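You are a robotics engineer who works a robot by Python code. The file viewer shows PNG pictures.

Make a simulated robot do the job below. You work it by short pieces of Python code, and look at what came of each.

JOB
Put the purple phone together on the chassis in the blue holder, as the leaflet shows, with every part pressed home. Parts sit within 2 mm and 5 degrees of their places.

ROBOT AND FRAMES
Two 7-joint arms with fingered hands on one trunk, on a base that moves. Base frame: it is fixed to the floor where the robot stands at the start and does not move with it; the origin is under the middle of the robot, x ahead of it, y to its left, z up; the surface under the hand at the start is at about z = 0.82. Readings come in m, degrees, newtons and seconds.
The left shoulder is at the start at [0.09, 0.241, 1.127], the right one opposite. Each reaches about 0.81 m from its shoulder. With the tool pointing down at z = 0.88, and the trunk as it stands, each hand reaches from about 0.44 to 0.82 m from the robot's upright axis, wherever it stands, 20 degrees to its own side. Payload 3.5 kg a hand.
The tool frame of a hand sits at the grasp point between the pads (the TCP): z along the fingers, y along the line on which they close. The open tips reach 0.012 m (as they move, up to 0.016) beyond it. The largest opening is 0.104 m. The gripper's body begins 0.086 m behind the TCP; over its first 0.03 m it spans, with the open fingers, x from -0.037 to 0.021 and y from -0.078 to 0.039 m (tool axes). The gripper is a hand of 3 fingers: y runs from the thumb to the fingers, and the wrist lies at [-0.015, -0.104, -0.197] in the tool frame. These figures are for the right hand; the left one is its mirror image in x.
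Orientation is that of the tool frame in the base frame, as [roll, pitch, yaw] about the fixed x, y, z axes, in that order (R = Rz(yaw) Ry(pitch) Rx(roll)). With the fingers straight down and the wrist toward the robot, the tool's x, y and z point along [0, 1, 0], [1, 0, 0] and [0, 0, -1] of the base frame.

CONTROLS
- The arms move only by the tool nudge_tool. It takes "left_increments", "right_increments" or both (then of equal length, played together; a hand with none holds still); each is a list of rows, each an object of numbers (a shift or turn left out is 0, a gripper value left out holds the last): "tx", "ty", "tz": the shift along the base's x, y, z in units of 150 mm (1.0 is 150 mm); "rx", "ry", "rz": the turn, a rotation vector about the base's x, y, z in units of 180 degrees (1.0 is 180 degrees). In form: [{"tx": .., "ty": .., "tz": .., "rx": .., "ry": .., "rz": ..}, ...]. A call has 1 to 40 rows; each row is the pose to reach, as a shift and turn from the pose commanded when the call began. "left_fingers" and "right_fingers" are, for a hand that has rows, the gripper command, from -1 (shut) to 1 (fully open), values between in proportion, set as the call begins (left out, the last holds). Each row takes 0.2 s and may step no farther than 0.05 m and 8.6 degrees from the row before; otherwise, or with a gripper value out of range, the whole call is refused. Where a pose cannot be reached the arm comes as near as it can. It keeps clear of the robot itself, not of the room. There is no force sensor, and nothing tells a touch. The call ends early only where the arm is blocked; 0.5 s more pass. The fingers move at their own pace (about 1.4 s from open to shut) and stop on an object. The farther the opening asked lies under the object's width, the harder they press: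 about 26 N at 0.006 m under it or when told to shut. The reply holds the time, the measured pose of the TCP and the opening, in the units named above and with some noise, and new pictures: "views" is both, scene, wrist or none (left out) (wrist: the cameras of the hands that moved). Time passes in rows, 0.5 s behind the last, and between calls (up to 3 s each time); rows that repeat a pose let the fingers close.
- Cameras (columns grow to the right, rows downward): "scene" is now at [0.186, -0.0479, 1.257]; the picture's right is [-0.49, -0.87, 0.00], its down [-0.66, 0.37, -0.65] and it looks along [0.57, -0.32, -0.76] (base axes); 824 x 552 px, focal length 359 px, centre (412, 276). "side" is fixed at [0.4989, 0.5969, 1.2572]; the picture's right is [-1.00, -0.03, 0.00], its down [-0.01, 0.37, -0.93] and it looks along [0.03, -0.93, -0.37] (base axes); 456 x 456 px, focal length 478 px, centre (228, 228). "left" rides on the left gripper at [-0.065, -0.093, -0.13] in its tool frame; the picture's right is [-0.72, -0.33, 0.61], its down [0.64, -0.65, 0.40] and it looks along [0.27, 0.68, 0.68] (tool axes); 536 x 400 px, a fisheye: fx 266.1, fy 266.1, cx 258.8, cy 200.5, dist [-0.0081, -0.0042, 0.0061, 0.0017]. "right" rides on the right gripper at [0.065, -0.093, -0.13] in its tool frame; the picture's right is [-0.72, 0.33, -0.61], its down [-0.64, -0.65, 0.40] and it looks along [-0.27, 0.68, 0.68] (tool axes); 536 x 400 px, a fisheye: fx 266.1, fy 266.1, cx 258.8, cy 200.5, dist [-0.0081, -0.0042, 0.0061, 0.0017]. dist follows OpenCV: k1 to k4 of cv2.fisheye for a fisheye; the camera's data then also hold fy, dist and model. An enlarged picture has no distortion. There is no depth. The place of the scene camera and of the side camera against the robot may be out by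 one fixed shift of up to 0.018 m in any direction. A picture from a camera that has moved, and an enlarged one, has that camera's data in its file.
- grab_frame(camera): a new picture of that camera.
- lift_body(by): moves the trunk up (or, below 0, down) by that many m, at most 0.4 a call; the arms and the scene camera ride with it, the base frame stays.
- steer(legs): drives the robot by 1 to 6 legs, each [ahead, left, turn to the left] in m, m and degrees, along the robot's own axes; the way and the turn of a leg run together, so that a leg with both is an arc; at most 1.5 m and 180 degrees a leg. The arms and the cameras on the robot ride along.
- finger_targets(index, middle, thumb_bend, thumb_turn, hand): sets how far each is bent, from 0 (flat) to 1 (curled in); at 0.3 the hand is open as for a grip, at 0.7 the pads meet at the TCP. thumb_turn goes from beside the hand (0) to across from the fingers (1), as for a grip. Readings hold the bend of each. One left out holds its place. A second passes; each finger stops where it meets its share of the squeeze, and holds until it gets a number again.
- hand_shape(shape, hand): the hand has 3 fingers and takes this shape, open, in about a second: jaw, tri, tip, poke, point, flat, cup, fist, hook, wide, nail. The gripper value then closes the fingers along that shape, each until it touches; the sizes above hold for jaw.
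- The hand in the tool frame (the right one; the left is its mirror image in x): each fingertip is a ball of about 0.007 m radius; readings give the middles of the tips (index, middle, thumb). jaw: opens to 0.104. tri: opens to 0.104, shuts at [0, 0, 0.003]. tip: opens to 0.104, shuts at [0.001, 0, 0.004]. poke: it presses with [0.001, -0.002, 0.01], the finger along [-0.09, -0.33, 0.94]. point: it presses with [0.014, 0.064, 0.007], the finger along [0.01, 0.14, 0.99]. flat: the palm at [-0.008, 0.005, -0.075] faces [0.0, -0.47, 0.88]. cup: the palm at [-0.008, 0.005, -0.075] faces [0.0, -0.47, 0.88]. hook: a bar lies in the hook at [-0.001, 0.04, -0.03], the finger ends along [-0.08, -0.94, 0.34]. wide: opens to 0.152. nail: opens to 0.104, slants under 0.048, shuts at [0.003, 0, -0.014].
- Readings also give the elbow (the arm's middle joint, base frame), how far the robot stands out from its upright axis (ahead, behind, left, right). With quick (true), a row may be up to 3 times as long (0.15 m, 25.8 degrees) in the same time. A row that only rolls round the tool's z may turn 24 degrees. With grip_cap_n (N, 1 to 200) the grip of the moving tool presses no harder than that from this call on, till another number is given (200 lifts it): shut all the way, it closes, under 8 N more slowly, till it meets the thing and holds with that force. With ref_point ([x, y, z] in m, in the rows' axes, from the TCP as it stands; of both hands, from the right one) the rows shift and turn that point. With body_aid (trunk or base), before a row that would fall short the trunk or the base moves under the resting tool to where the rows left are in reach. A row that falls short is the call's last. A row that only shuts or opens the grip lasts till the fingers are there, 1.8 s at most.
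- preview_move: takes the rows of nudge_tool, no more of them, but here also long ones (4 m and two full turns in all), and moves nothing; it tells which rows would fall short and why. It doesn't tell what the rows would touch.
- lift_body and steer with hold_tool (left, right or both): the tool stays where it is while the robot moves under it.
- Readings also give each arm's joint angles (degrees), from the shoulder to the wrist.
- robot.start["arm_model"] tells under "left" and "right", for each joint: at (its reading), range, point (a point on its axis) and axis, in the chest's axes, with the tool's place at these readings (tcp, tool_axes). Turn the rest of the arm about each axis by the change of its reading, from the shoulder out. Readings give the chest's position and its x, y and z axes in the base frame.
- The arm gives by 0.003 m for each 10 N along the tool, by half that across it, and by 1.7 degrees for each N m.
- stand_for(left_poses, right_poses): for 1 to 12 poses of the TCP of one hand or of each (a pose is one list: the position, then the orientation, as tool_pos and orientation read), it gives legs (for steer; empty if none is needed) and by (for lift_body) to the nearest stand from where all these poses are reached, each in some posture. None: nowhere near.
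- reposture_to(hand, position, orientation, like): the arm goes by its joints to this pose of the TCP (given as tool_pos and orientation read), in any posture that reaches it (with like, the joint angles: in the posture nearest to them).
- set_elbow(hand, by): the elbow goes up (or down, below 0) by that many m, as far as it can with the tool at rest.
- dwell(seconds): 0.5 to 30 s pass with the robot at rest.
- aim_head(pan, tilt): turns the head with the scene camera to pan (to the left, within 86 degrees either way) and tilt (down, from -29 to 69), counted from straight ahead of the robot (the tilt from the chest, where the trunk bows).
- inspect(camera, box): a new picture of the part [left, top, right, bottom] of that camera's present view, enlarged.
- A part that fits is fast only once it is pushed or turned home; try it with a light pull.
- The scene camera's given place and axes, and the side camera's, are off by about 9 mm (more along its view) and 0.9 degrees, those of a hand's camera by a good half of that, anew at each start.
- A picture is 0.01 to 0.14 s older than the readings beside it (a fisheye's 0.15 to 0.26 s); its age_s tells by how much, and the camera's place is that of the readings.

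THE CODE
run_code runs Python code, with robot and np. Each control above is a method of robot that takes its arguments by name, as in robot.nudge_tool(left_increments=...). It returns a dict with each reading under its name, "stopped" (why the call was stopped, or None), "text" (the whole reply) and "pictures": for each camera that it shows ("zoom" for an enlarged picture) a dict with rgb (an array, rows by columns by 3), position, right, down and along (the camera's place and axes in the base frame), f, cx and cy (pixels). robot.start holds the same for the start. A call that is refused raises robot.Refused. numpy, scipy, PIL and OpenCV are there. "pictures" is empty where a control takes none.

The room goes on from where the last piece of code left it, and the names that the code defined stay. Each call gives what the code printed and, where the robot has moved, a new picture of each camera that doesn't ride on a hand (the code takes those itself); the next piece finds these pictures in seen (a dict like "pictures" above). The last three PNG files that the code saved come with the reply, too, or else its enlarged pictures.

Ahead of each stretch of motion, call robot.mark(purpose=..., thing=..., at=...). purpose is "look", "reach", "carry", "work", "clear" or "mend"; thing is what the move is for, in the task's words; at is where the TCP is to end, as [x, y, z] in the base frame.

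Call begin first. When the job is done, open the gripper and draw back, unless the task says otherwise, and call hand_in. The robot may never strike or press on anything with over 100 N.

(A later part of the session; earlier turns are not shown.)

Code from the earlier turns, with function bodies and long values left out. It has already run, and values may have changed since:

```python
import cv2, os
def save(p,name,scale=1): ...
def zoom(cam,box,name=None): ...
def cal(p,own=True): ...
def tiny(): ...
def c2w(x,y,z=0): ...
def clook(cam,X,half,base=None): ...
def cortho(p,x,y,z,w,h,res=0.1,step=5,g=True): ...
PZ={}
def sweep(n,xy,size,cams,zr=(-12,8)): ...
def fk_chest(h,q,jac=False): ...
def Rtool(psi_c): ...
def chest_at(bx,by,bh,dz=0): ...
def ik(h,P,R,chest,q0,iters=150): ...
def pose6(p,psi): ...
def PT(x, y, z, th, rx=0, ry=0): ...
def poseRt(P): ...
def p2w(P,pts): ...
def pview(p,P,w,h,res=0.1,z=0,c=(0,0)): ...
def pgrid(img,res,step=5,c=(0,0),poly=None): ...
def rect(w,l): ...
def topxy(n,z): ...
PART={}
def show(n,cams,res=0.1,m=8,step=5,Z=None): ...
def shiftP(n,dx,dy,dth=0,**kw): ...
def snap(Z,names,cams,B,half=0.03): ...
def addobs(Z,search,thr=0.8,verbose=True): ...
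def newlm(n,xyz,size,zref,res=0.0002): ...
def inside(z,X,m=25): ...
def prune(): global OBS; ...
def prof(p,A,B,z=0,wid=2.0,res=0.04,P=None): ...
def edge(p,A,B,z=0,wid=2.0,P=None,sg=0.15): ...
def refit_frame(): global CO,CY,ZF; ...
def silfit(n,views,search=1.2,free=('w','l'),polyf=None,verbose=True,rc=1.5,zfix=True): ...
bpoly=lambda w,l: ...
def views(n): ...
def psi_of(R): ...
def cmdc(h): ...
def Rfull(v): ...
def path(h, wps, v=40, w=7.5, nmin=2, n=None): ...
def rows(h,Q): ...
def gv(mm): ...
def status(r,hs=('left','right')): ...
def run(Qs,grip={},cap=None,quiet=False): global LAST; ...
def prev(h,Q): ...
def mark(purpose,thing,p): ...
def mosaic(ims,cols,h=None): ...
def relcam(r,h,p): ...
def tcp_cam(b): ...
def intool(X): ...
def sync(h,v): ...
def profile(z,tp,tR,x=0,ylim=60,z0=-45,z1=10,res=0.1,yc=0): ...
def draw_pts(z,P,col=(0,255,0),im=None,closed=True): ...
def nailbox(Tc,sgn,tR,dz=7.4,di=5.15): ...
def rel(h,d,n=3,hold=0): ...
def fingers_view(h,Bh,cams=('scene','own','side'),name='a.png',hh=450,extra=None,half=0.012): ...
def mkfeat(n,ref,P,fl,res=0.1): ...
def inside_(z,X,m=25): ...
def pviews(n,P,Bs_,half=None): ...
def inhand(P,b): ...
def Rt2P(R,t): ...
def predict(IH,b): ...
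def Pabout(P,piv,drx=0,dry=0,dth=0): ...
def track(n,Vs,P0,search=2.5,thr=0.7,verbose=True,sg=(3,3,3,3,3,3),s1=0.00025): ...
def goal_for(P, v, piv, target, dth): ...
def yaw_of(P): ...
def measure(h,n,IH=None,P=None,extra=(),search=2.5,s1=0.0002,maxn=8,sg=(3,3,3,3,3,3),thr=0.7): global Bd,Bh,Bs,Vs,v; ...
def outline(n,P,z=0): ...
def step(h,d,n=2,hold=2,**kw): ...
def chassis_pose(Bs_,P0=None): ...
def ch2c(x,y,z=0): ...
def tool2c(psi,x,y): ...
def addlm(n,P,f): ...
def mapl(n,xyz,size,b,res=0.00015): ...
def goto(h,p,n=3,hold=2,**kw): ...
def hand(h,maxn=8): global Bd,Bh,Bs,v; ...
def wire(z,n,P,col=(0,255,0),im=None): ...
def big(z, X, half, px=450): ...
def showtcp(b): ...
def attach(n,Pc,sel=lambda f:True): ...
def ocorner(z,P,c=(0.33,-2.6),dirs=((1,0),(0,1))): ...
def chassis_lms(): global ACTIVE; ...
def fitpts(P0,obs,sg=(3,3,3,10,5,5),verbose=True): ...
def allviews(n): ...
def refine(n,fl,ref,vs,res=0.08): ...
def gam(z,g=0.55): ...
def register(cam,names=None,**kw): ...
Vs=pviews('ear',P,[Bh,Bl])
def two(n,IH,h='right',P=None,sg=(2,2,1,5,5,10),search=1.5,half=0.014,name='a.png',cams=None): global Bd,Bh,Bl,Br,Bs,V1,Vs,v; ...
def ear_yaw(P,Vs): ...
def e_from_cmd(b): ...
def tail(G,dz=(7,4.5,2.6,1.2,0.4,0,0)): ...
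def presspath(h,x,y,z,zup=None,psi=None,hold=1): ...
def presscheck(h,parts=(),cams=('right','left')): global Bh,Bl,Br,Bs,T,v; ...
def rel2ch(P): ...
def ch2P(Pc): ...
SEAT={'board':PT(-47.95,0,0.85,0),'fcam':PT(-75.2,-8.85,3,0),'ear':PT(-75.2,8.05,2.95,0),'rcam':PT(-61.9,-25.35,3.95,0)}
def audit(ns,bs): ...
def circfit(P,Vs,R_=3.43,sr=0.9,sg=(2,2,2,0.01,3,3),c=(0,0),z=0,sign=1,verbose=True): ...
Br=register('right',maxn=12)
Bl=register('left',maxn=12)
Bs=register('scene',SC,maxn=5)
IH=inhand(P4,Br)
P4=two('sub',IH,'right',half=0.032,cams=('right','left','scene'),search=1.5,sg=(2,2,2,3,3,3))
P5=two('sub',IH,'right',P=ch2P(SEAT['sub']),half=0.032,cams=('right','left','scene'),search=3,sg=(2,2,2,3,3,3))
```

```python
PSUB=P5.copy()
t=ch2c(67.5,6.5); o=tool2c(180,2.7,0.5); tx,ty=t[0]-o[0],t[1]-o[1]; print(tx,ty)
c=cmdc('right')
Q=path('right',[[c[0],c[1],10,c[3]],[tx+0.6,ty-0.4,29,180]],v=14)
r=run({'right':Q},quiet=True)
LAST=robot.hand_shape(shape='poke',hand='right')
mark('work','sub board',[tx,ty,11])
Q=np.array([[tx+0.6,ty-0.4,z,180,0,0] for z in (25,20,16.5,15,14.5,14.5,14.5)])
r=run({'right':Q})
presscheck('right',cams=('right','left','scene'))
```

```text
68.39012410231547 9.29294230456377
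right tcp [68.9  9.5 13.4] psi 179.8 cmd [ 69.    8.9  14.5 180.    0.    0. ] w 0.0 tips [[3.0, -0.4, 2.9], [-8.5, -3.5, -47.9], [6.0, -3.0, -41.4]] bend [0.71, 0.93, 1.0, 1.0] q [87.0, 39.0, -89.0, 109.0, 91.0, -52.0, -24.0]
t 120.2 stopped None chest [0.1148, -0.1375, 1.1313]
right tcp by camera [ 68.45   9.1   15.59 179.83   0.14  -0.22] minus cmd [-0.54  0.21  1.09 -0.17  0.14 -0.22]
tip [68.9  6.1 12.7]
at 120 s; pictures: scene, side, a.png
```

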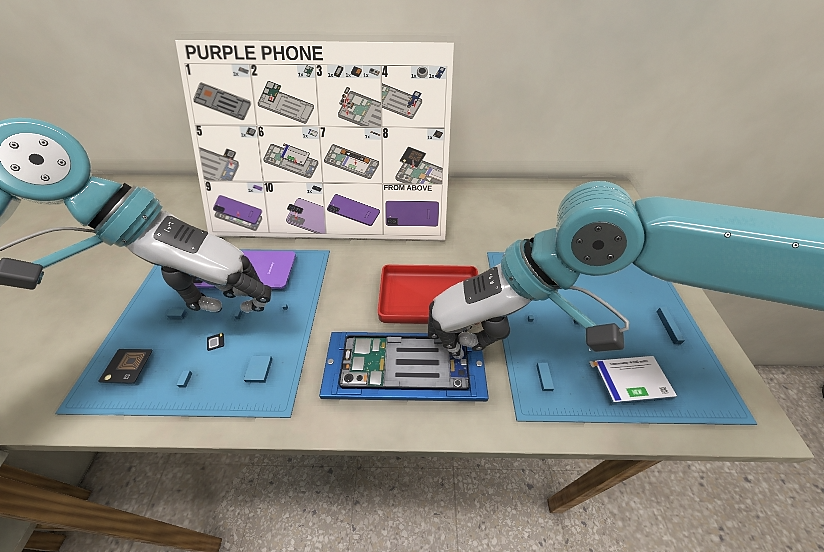

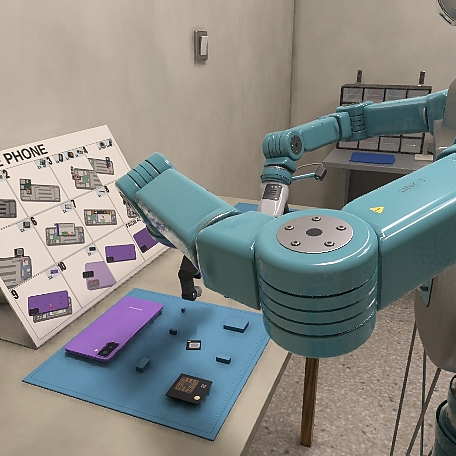

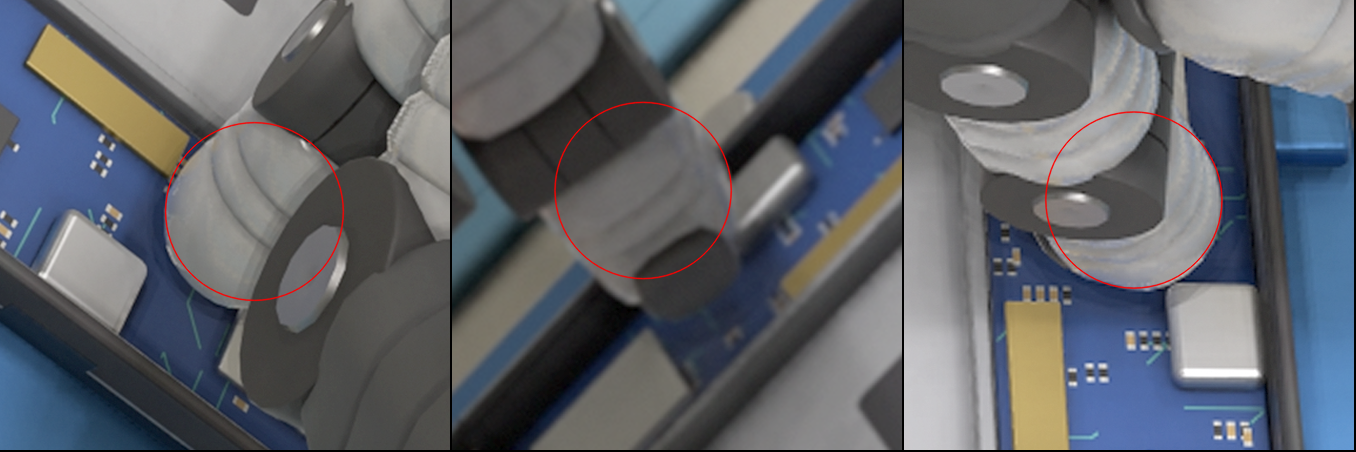

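```python
c=cmdc('right')
Q=np.array([[c[0],c[1],z,180,0,0] for z in (12,9.5,7.5,6.4,6.2,6.2)])
r=run({'right':Q})
presscheck('right',cams=('right','left','scene'))
o=audit(['sub'],[Bs,Br]); tiny() if False else None
```

```text
right tcp [66.8 10.  10.8] psi 179.9 cmd [ 69.    8.9   6.2 180.    0.    0. ] w 0.0 tips [[2.7, -3.2, 2.2], [-8.5, -3.5, -47.9], [6.0, -3.0, -41.4]] bend [0.72, 0.93, 1.0, 1.0] q [87.0, 38.0, -89.0, 109.0, 91.0, -51.0, -24.0]
t 121.6 stopped None chest [0.1143, -0.136, 1.1329]
right tcp by camera [ 66.38   9.58  12.49 179.84   0.24   0.07] minus cmd [-2.61  0.69  6.29 -0.16  0.24  0.07]
tip [69.6  6.9 10.3]
sub [68.4   4.79  0.86 -0.34 -0.32  0.27] off seat [-0.5  -0.21 -0.14 -0.34] 16
at 122 s; pictures: scene, side, a.png
```

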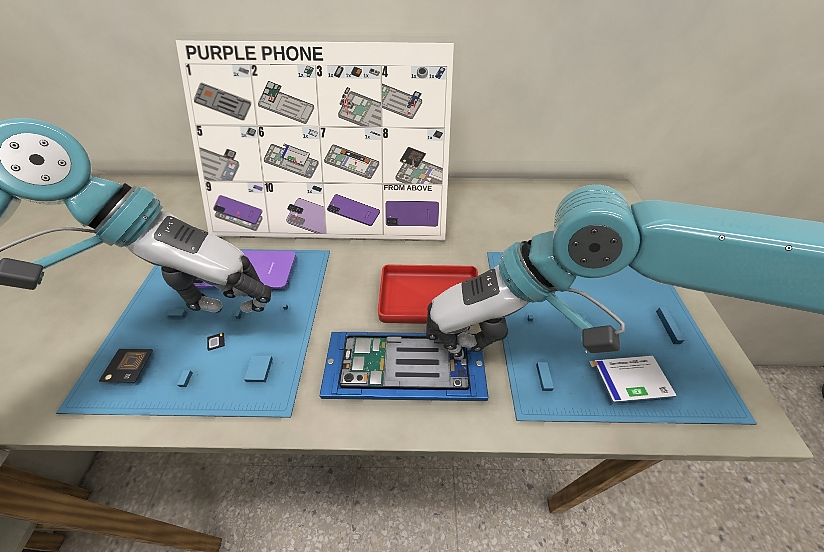

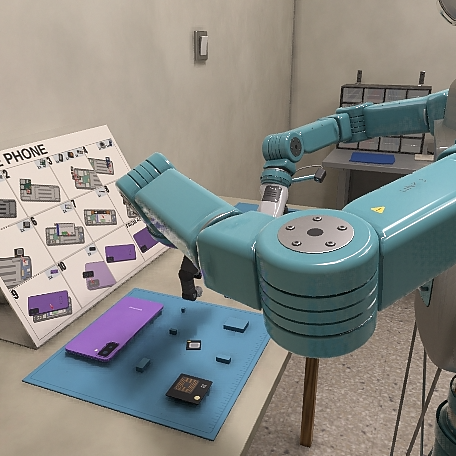

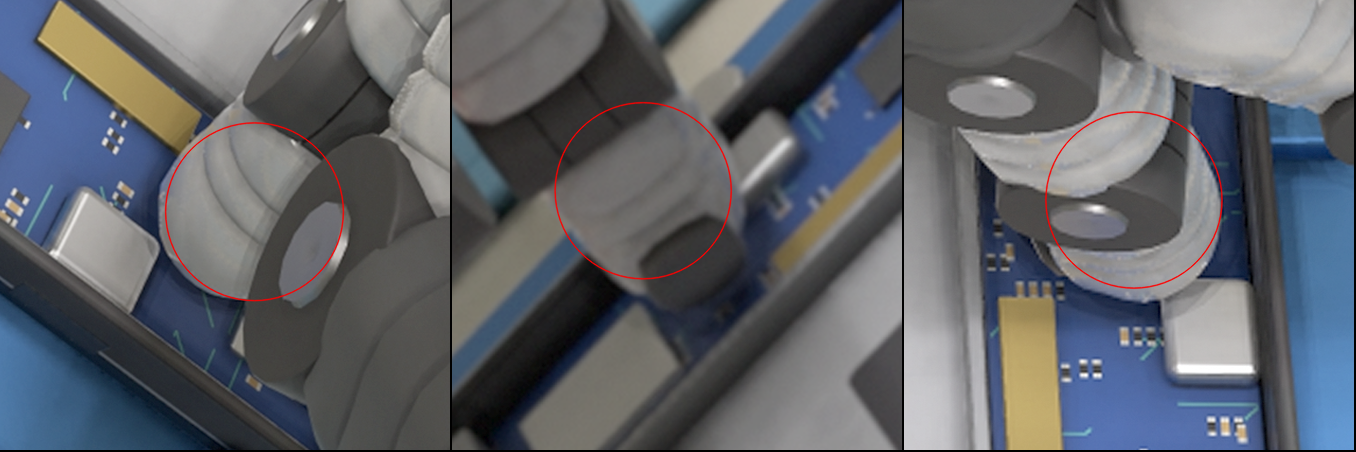

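```python
old=PART['chassis']['P'].copy()
Pc=chassis_pose([Bs,Bl,Br]); print(old.round(2),Pc.round(2))
o=audit(['sub','vib'],[Bs,Br,Bl]); o=audit(['sub'],[Bs]); o=audit(['sub'],[Br])
Vc=[clook(b['cam'],c2w(68,3,0),0.04,b) for b in (Bs,Br)]
ims=[pgrid(gam({'rgb':pview(z,PART['chassis']['P'],36,78,0.08,z=zz,c=(68,0))},0.75)['rgb'],0.08,5,c=(68,0),poly=np.array(rect(21.08,51.6))+[68.9,5.0]) for z in Vc for zz in (0.9,)]
save(mosaic(ims,4),'a.png')
```

```text
chassis pose [ 0.37  0.08 -0.06 -0.09  0.    0.09] sd [0.02 0.02 0.02 0.02 0.02 0.02] {'scene0': '14/14 0.05', 'scene1': '6/6 0.09', 'left2': '14/14 0.03', 'left3': '13/13 0.03', 'right4': '12/12 0.08', 'right5': '10/10 0.14'}
[ 0.38  0.18 -0.04 -0.07  0.    0.07] [ 0.37  0.08 -0.06 -0.09  0.    0.09]
sub [68.39  4.92  0.93 -0.17 -0.11  0.61] off seat [-0.51 -0.08 -0.07 -0.17] 21
vib [ 65.98 -28.68   3.06   0.45  -0.94  -0.21] off seat [ 0.18 -0.28 -0.04  0.45] 21
sub [68.44  4.92  0.84 -0.39 -0.2   0.05] off seat [-0.46 -0.08 -0.16 -0.39] 10
sub [68.41  4.92  1.09  0.6  -0.86  1.31] off seat [-0.49 -0.08  0.09  0.6 ] 6
at 122 s; pictures: a.png
```

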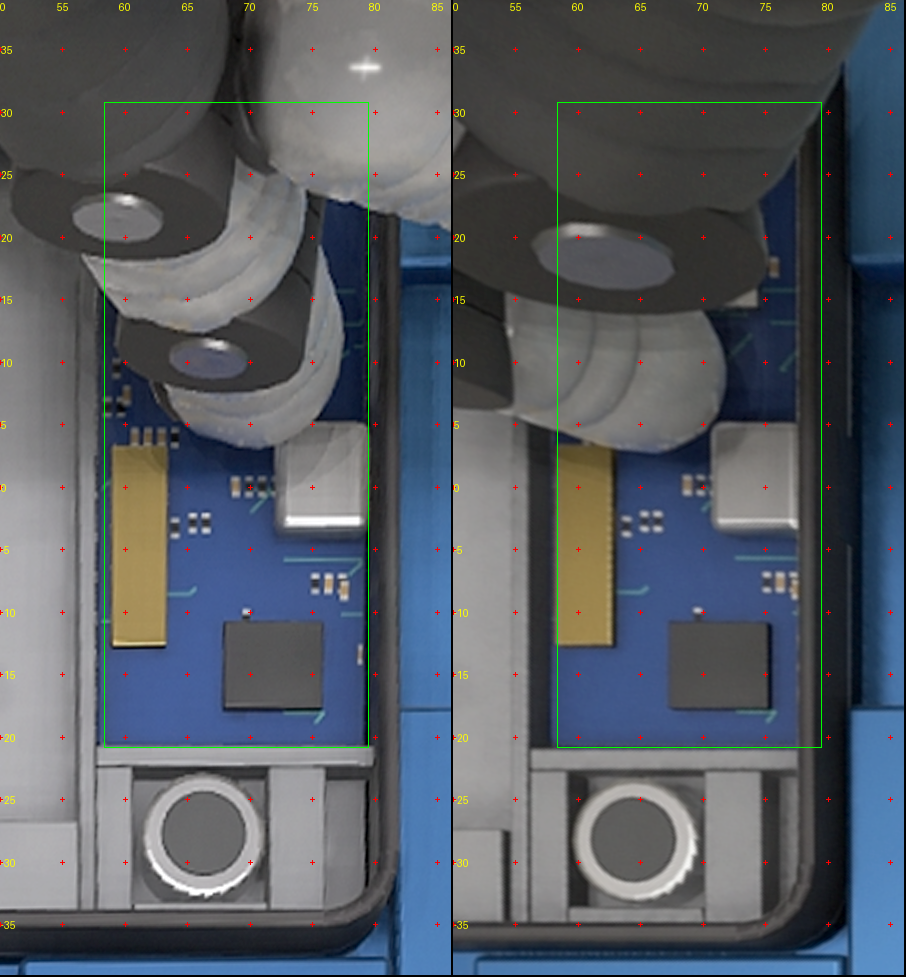

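```python
t=ch2c(65.9,-28.4); o=tool2c(180,2.7,0.5); tx,ty=t[0]-o[0],t[1]-o[1]; print(tx,ty)
mark('work','vibration motor',[tx,ty,13])
c=cmdc('right'); ex,ey=0.9,-0.6
Q=np.r_[path('right',[[c[0],c[1],17,180],[c[0]-0.5,c[1]-12,22,180],[tx+ex,ty+ey,22,180]],v=14),[[tx+ex,ty+ey,z,180,0,0] for z in (19,17,16.2,16,16,16)]]
r=run({'right':Q})
presscheck('right',cams=('right','left','scene'))
Pc=chassis_pose([Bs,Bl]); o=audit(['sub'],[Bs,Br,Bl]); o=audit(['sub'],[Bs,Bl])
```

```text
66.72774750550445 -25.724761976761215
right tcp [ 65.2 -24.6  14.3] psi 179.8 cmd [ 67.6 -26.3  16.  180.    0.    0. ] w 0.0 tips [[2.3, 1.0, 3.1], [-8.5, -3.5, -47.9], [6.0, -3.0, -41.4]] bend [0.71, 0.93, 1.0, 1.0] q [88.0, 41.0, -91.0, 118.0, 86.0, -50.0, -16.0]
t 124.0 stopped None chest [0.1153, -0.137, 1.1309]
right tcp by camera [ 65.92 -25.57  16.29 179.81   0.11  -0.26] minus cmd [-1.71  0.76  0.29 -0.19  0.11 -0.26]
tip [ 64.9 -27.9  13.2]
chassis pose [ 0.39  0.13 -0.08 -0.05 -0.    0.11] sd [0.02 0.02 0.02 0.03 0.02 0.02] {'scene0': '14/14 0.04', 'scene1': '4/4 0.05', 'left2': '13/13 0.05', 'left3': '13/13 0.05'}
sub [68.27  4.98  0.97 -0.03  0.63  0.14] off seat [-0.63 -0.02 -0.03 -0.03] 9
sub [68.81  5.03  0.71 -0.36  0.46  0.13] off seat [-0.09  0.03 -0.29 -0.36] 8
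at 124 s; pictures: scene, side, a.png
```

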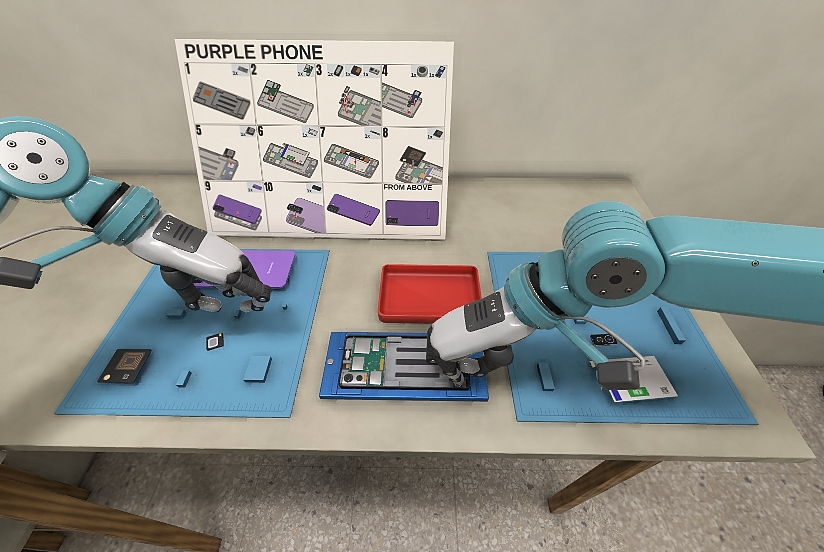

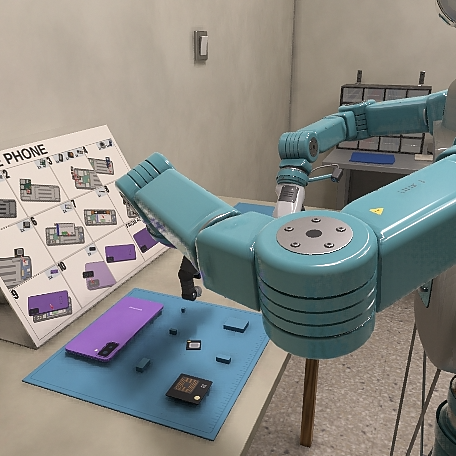

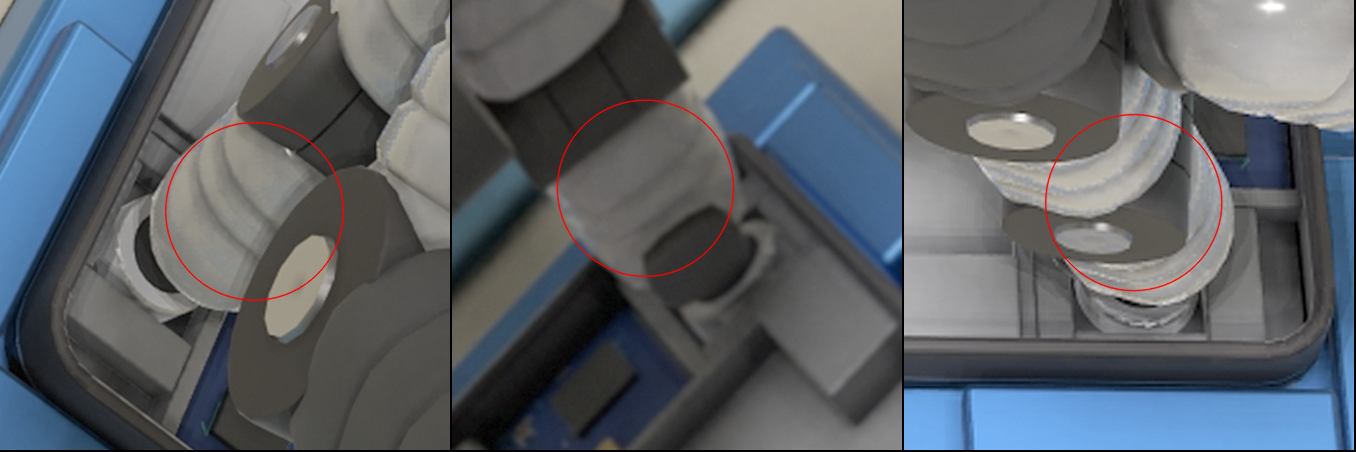

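```python
c=cmdc('right')
Q=np.array([[c[0]+0.7,c[1],z,180,0,0] for z in (14.2,11.8,9.8,8.7,8.5,8.5)])
r=run({'right':Q})
presscheck('right',cams=('right','left','scene'))
```

```text
right tcp [ 65.8 -25.7  12.7] psi 179.9 cmd [ 68.3 -26.3   8.5 180.    0.    0. ] w 0.0 tips [[2.0, -0.5, 1.6], [-8.5, -3.5, -47.9], [6.0, -3.0, -41.4]] bend [0.72, 0.93, 1.0, 1.0] q [87.0, 41.0, -91.0, 117.0, 86.0, -50.0, -16.0]
t 125.3 stopped None chest [0.1154, -0.1361, 1.1304]
right tcp by camera [ 64.81 -25.72  14.78 179.82   0.17   0.16] minus cmd [-3.52  0.6   6.28 -0.18  0.17  0.16]
tip [ 65.3 -27.7  13.2]
at 125 s; pictures: scene, side, a.png
```

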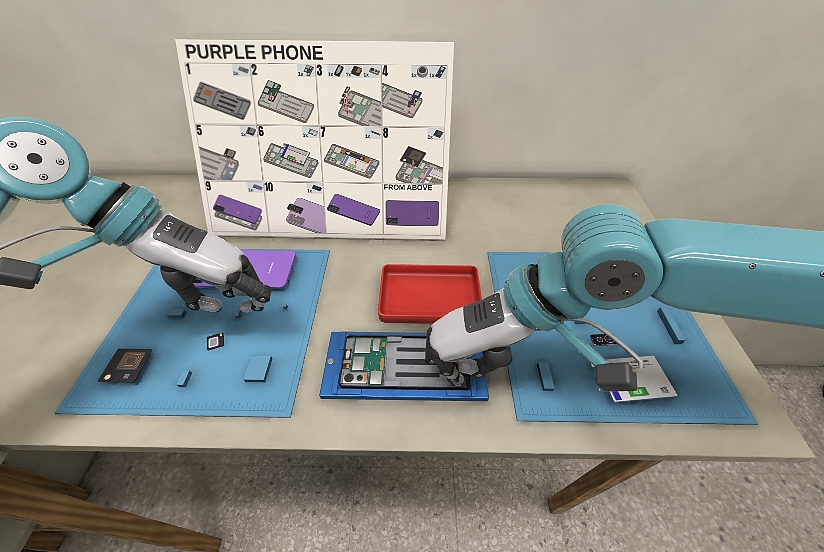

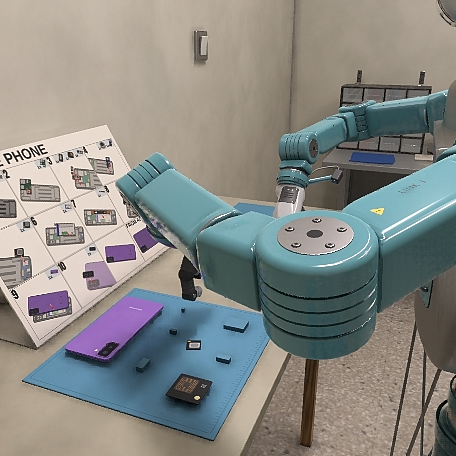

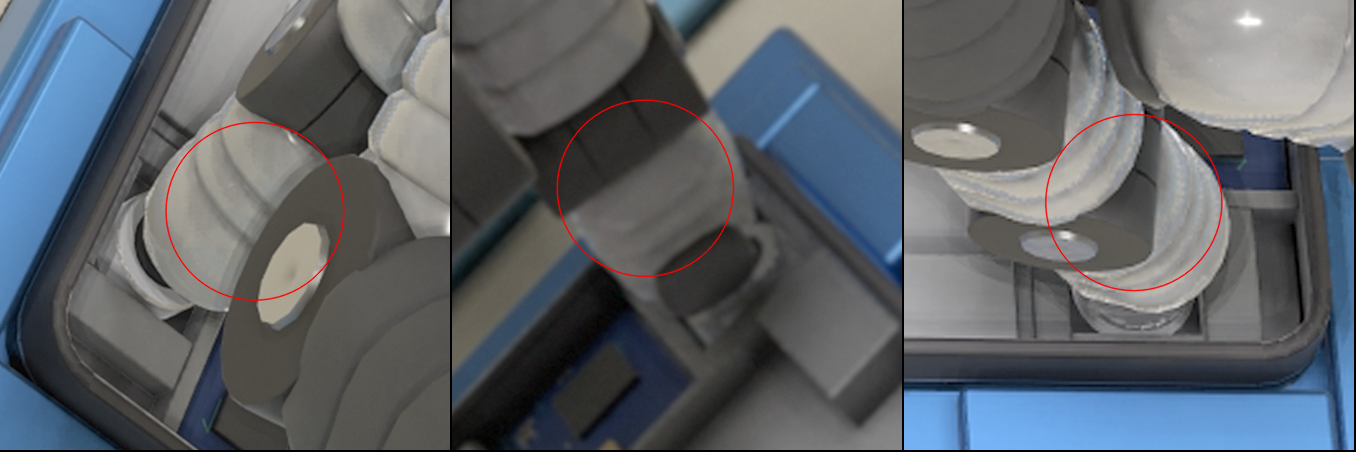

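```python
P=PART['spk']['P']; vs=allviews('spk')+pviews('spk',P,[Bs,Bl]); print([z['cam'] for z in vs])
save(mosaic([pgrid(gam({'rgb':pview(v_,P,32,32,0.07)},0.6)['rgb'],0.07,5,poly=rect(PART['spk']['w'],PART['spk']['l'])) for v_ in vs],4),'a.png')
X=c2w(*P[:3]); save(mosaic([gam(big(v_,X,0.02,500),0.6) for v_ in vs[-2:]+[cal(PZ[('spk','side')])]],3),'b.png')
```

```text
['scene', 'left', 'right', 'scene', 'left', 'scene', 'left']
at 125 s; pictures: a.png, b.png
```

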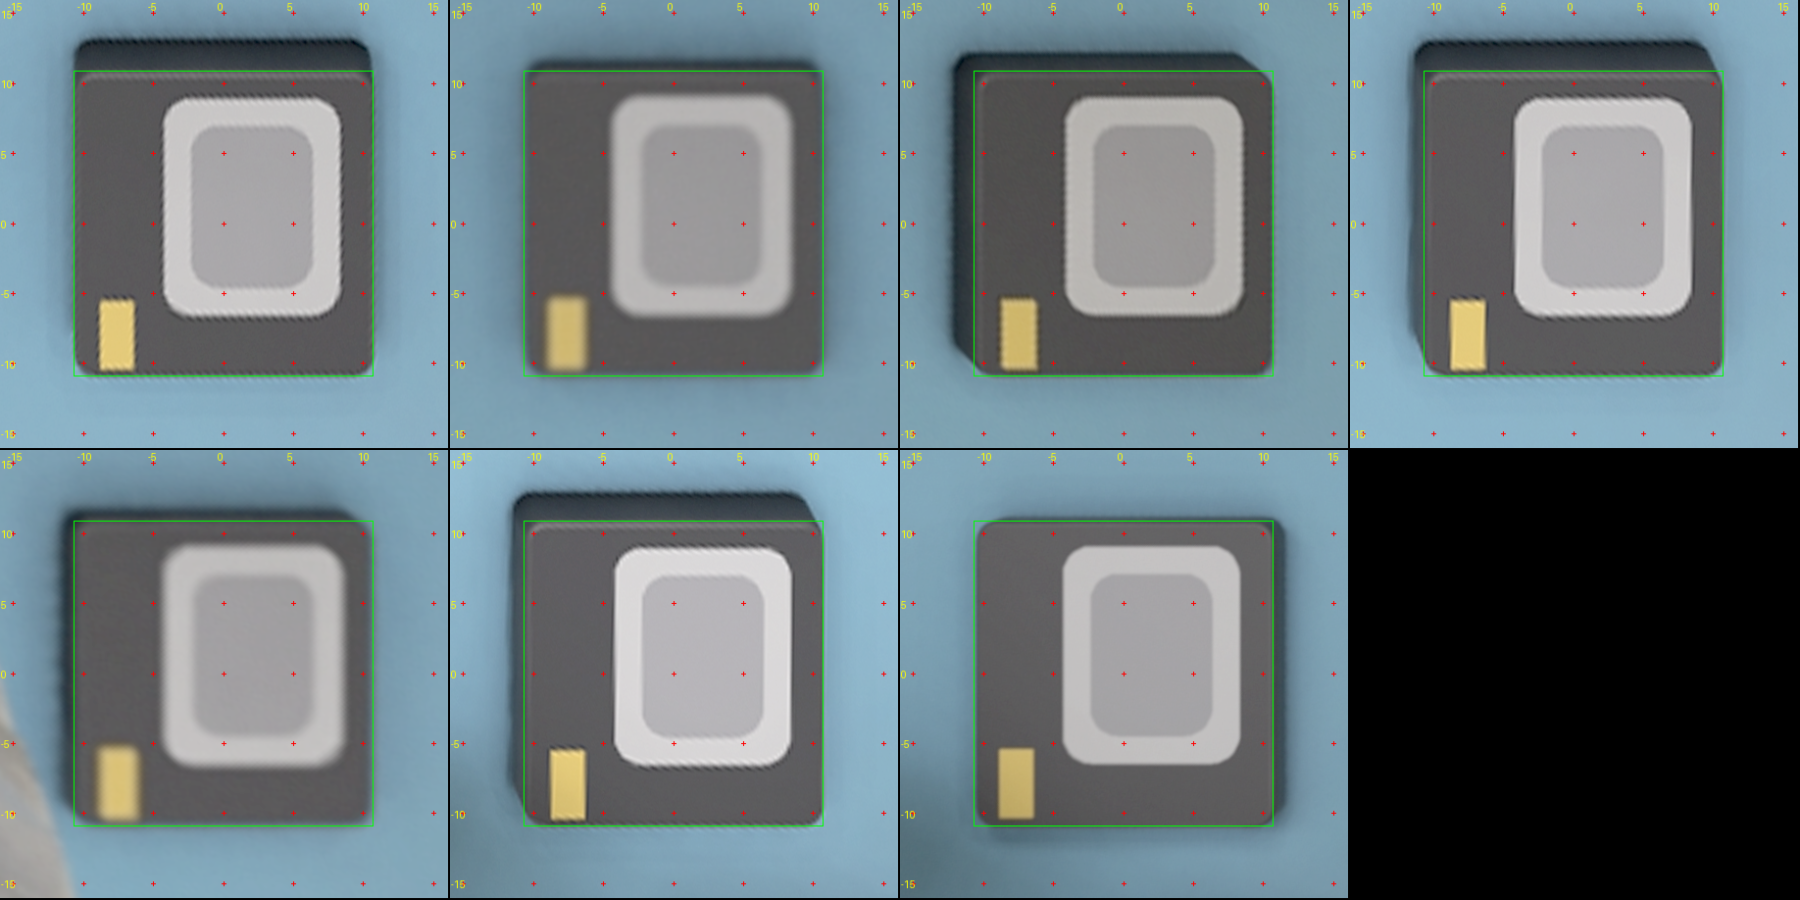

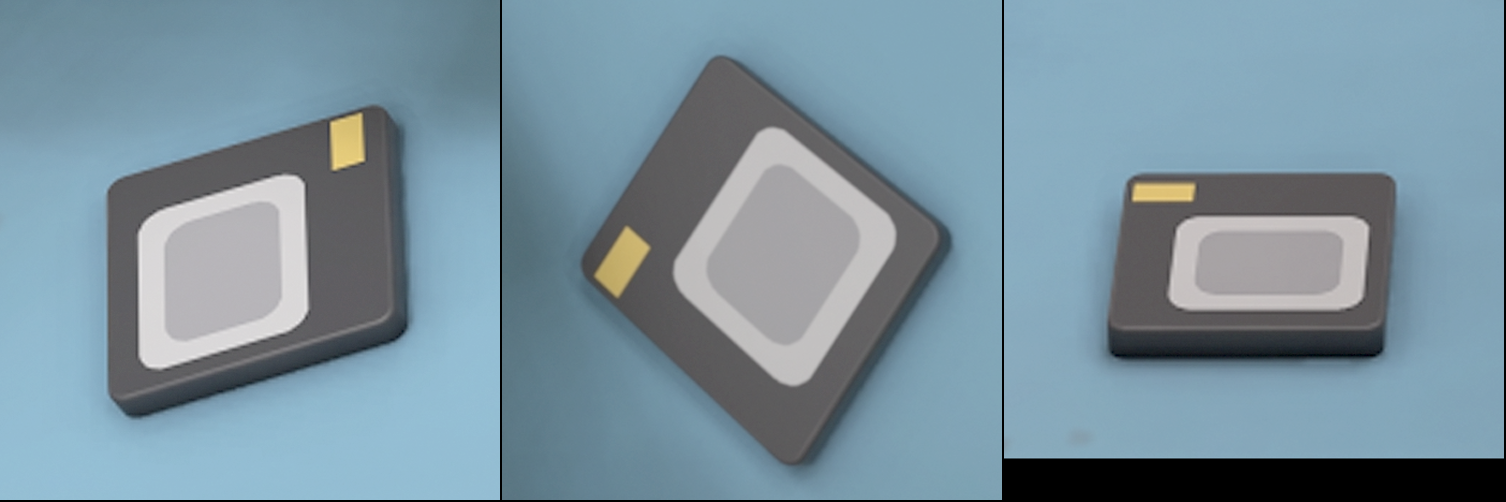

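```python
fl=[(-3.0,7.8,0,4.6),(7.2,7.8,0,4.6),(-3.0,-5.3,0,4.6),(7.2,-5.3,0,4.6),(-7.6,-6.3,0,4.4),(-7.6,-8.6,0,3.8),(-1.4,6.0,0,4),(5.4,6.0,0,4),(-1.4,-3.5,0,4),(5.4,-3.5,0,4)]
PK=refine('spk',fl,vs[-1],vs); print(PK)
L6=zoom('scene',(258,136,322,180)); L8=zoom('scene',(386,140,452,186)); L5=zoom('scene',(194,138,258,182)); L7=zoom('scene',(320,136,384,180))
for z in (L5,L6,L7,L8): z['cam']='scene'
save(L6,'a.png',2); save(L8,'b.png',2); save(L7,'c.png',2)
```

```text
spk pose [-261.89   30.87   -6.11  201.93    0.01   -0.01] sd [0.02 0.02 0.03 0.04 0.05 0.05] {'scene0': '10/10 0.03', 'left1': '10/10 0.06', 'right2': '10/10 0.02', 'scene3': '10/10 0.03', 'left4': '10/10 0.07', 'scene5': '10/10 0.02', 'left6': '10/10 0.03'}
[-261.8866   30.8706   -6.1081  201.9537    0.        0.    ]
at 125 s; pictures: a.png, b.png, c.png
```

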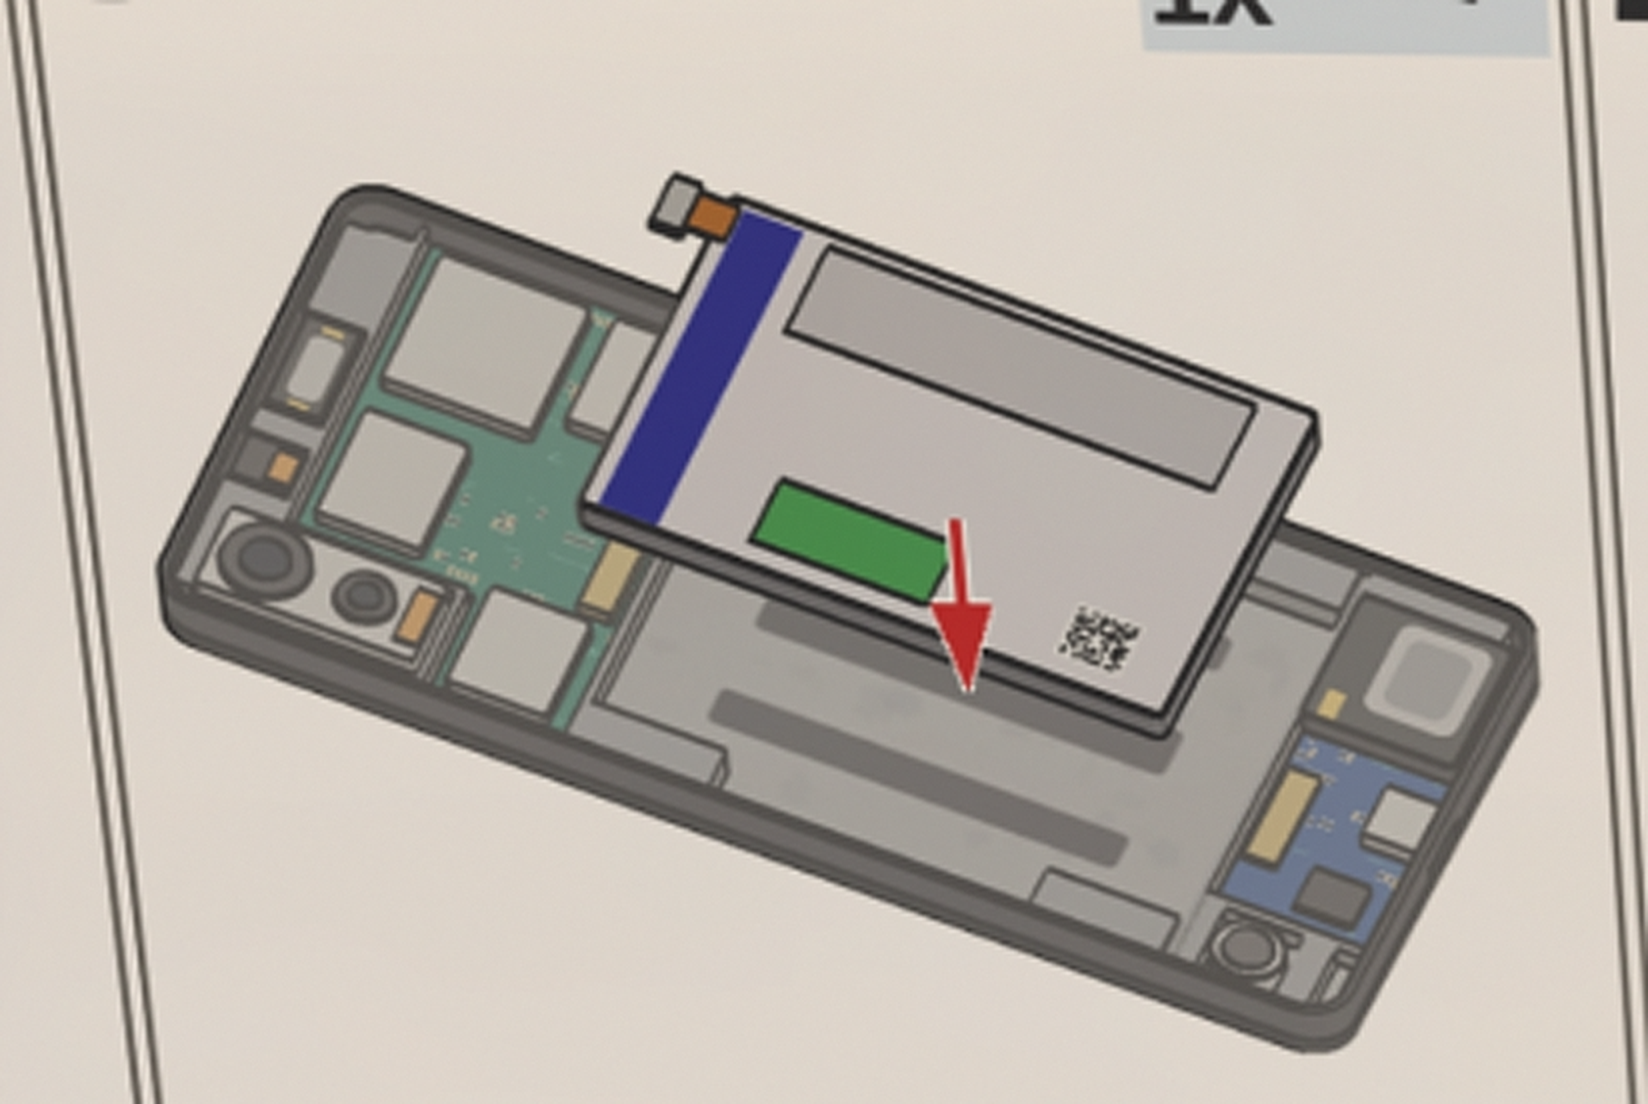

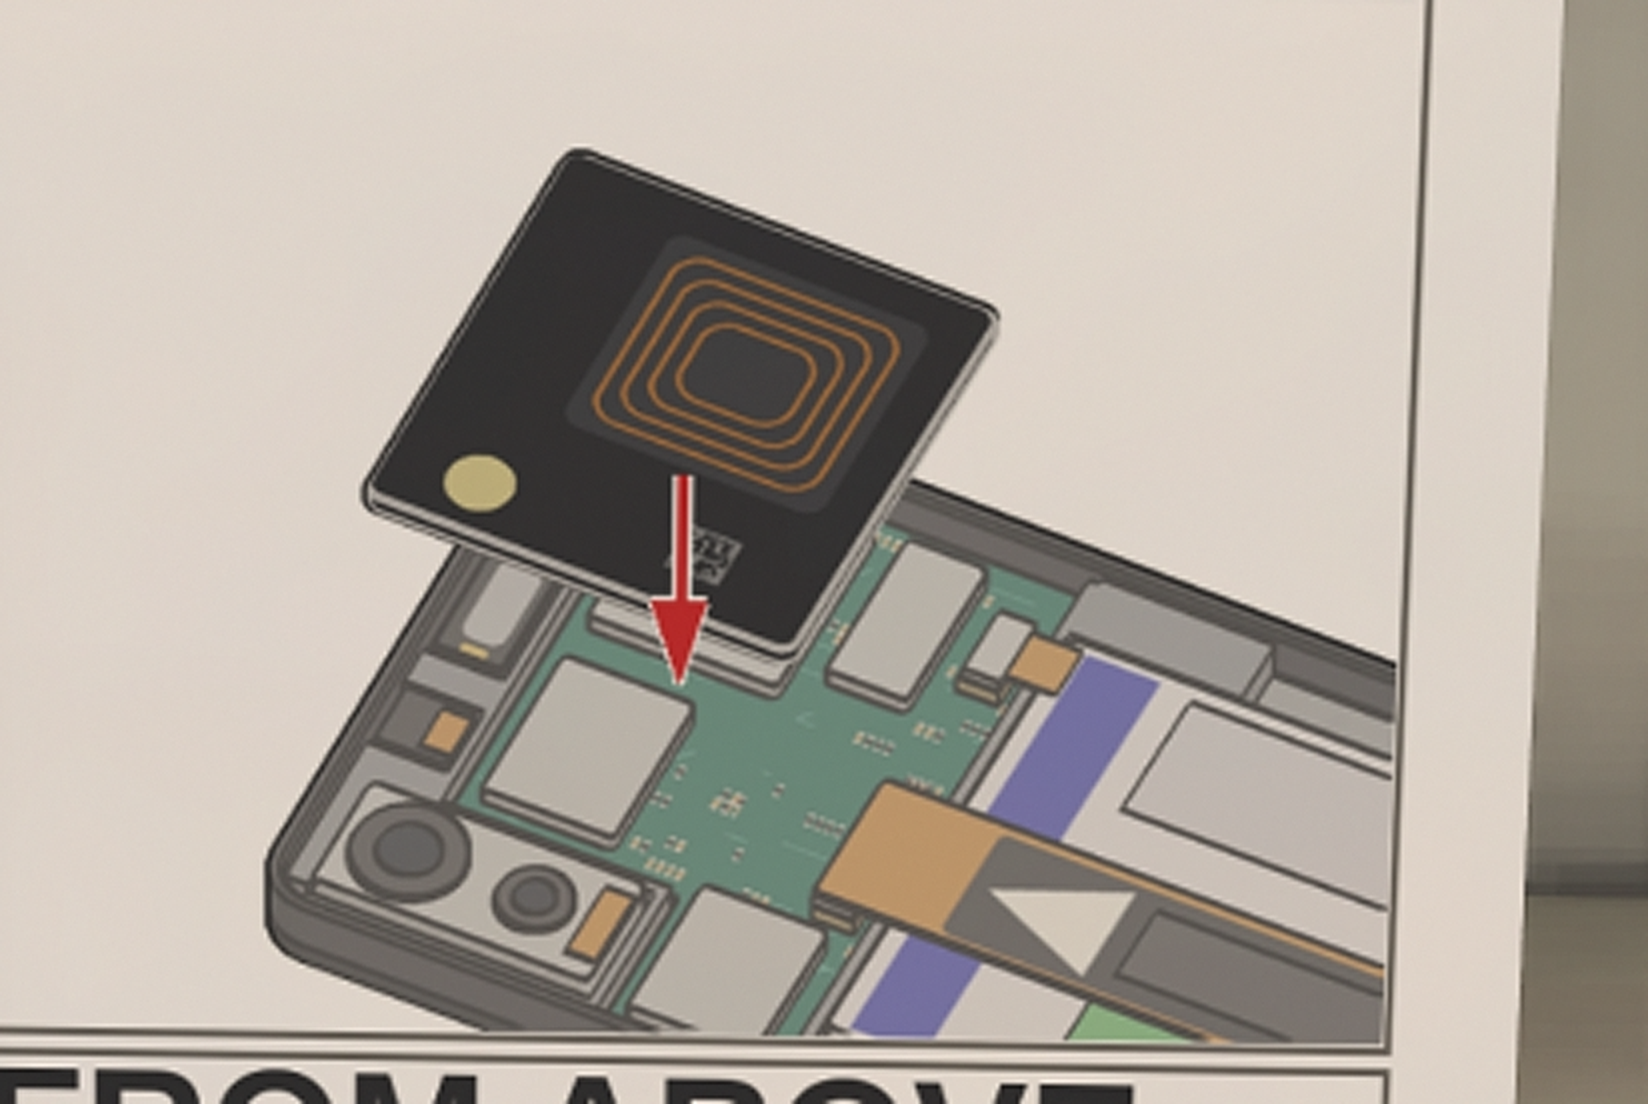

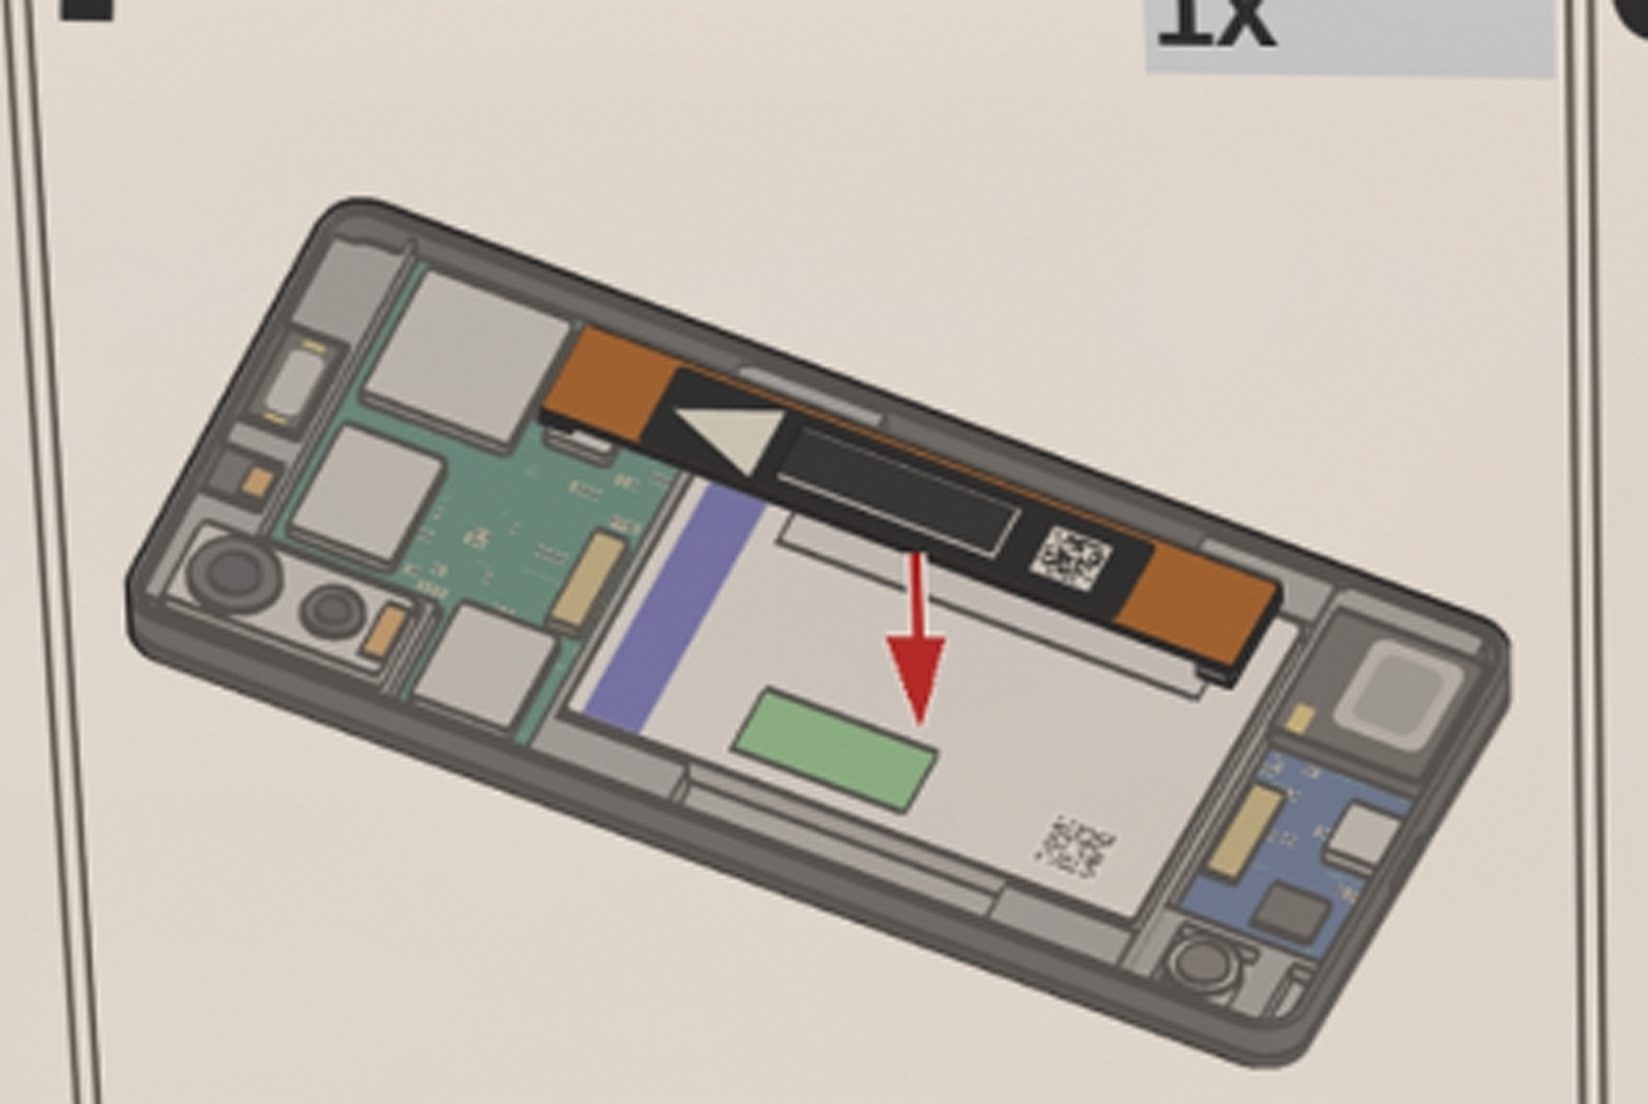

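```python
PK=PART['spk']['P'].copy(); psi=PK[3]+90-360
o=tool2c(psi,-2.5,-1.2); g=PK[:2]-o; print(psi,g)
z=clook('left',c2w(-262,40,-9),0.075,Bl); z2=clook('scene',c2w(-262,40,-9),0.09,Bs)
ims=[]
for zz in (z,z2):
    im=cortho(zz,-262,35,-5,160,160,0.2,20)
    for s,L in ((1,52),(-1,58)):
        pts=np.array([g+tool2c(psi,-2.5+a,s*b) for a,b in ((-10,12),(10,12),(10,L),(-10,L))])
        cv2.polylines(im,[np.c_[400+(pts[:,0]+262)/0.2,400-(pts[:,1]-35)/0.2].astype(np.int32)],True,(255,255,0),1)
    ims.append(im)
save(mosaic(ims,2),'a.png')
GL=np.array([g[0]-0.5,g[1],-9.5,psi])
QL=np.r_[path('left',[[GL[0]+8,GL[1],25,psi+15],[GL[0],GL[1],GL[2]+10,psi]],v=30),tail(GL)]
c=cmdc('right')
QR=path('right',[[c[0],c[1],22,180],[100,-12,42,180],[172,22,45,180]],v=22)
print(len(QL),len(QR)); prev('left',QL); prev('right',QR)
```

```text
-68.04632686948537 [-259.1192   30.6922]
19 9
every row is in reach
left fingertips at the last pose, as now bent (base frame): [[0.562, -0.006, 0.835], [0.585, -0.016, 0.87], [0.601, -0.004, 0.837]]
every row is in reach
right fingertips at the last pose, as now bent (base frame): [[0.423, -0.409, 0.875], [0.432, -0.415, 0.924], [0.418, -0.409, 0.918]]
at 125 s; pictures: scene, side, a.png
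```

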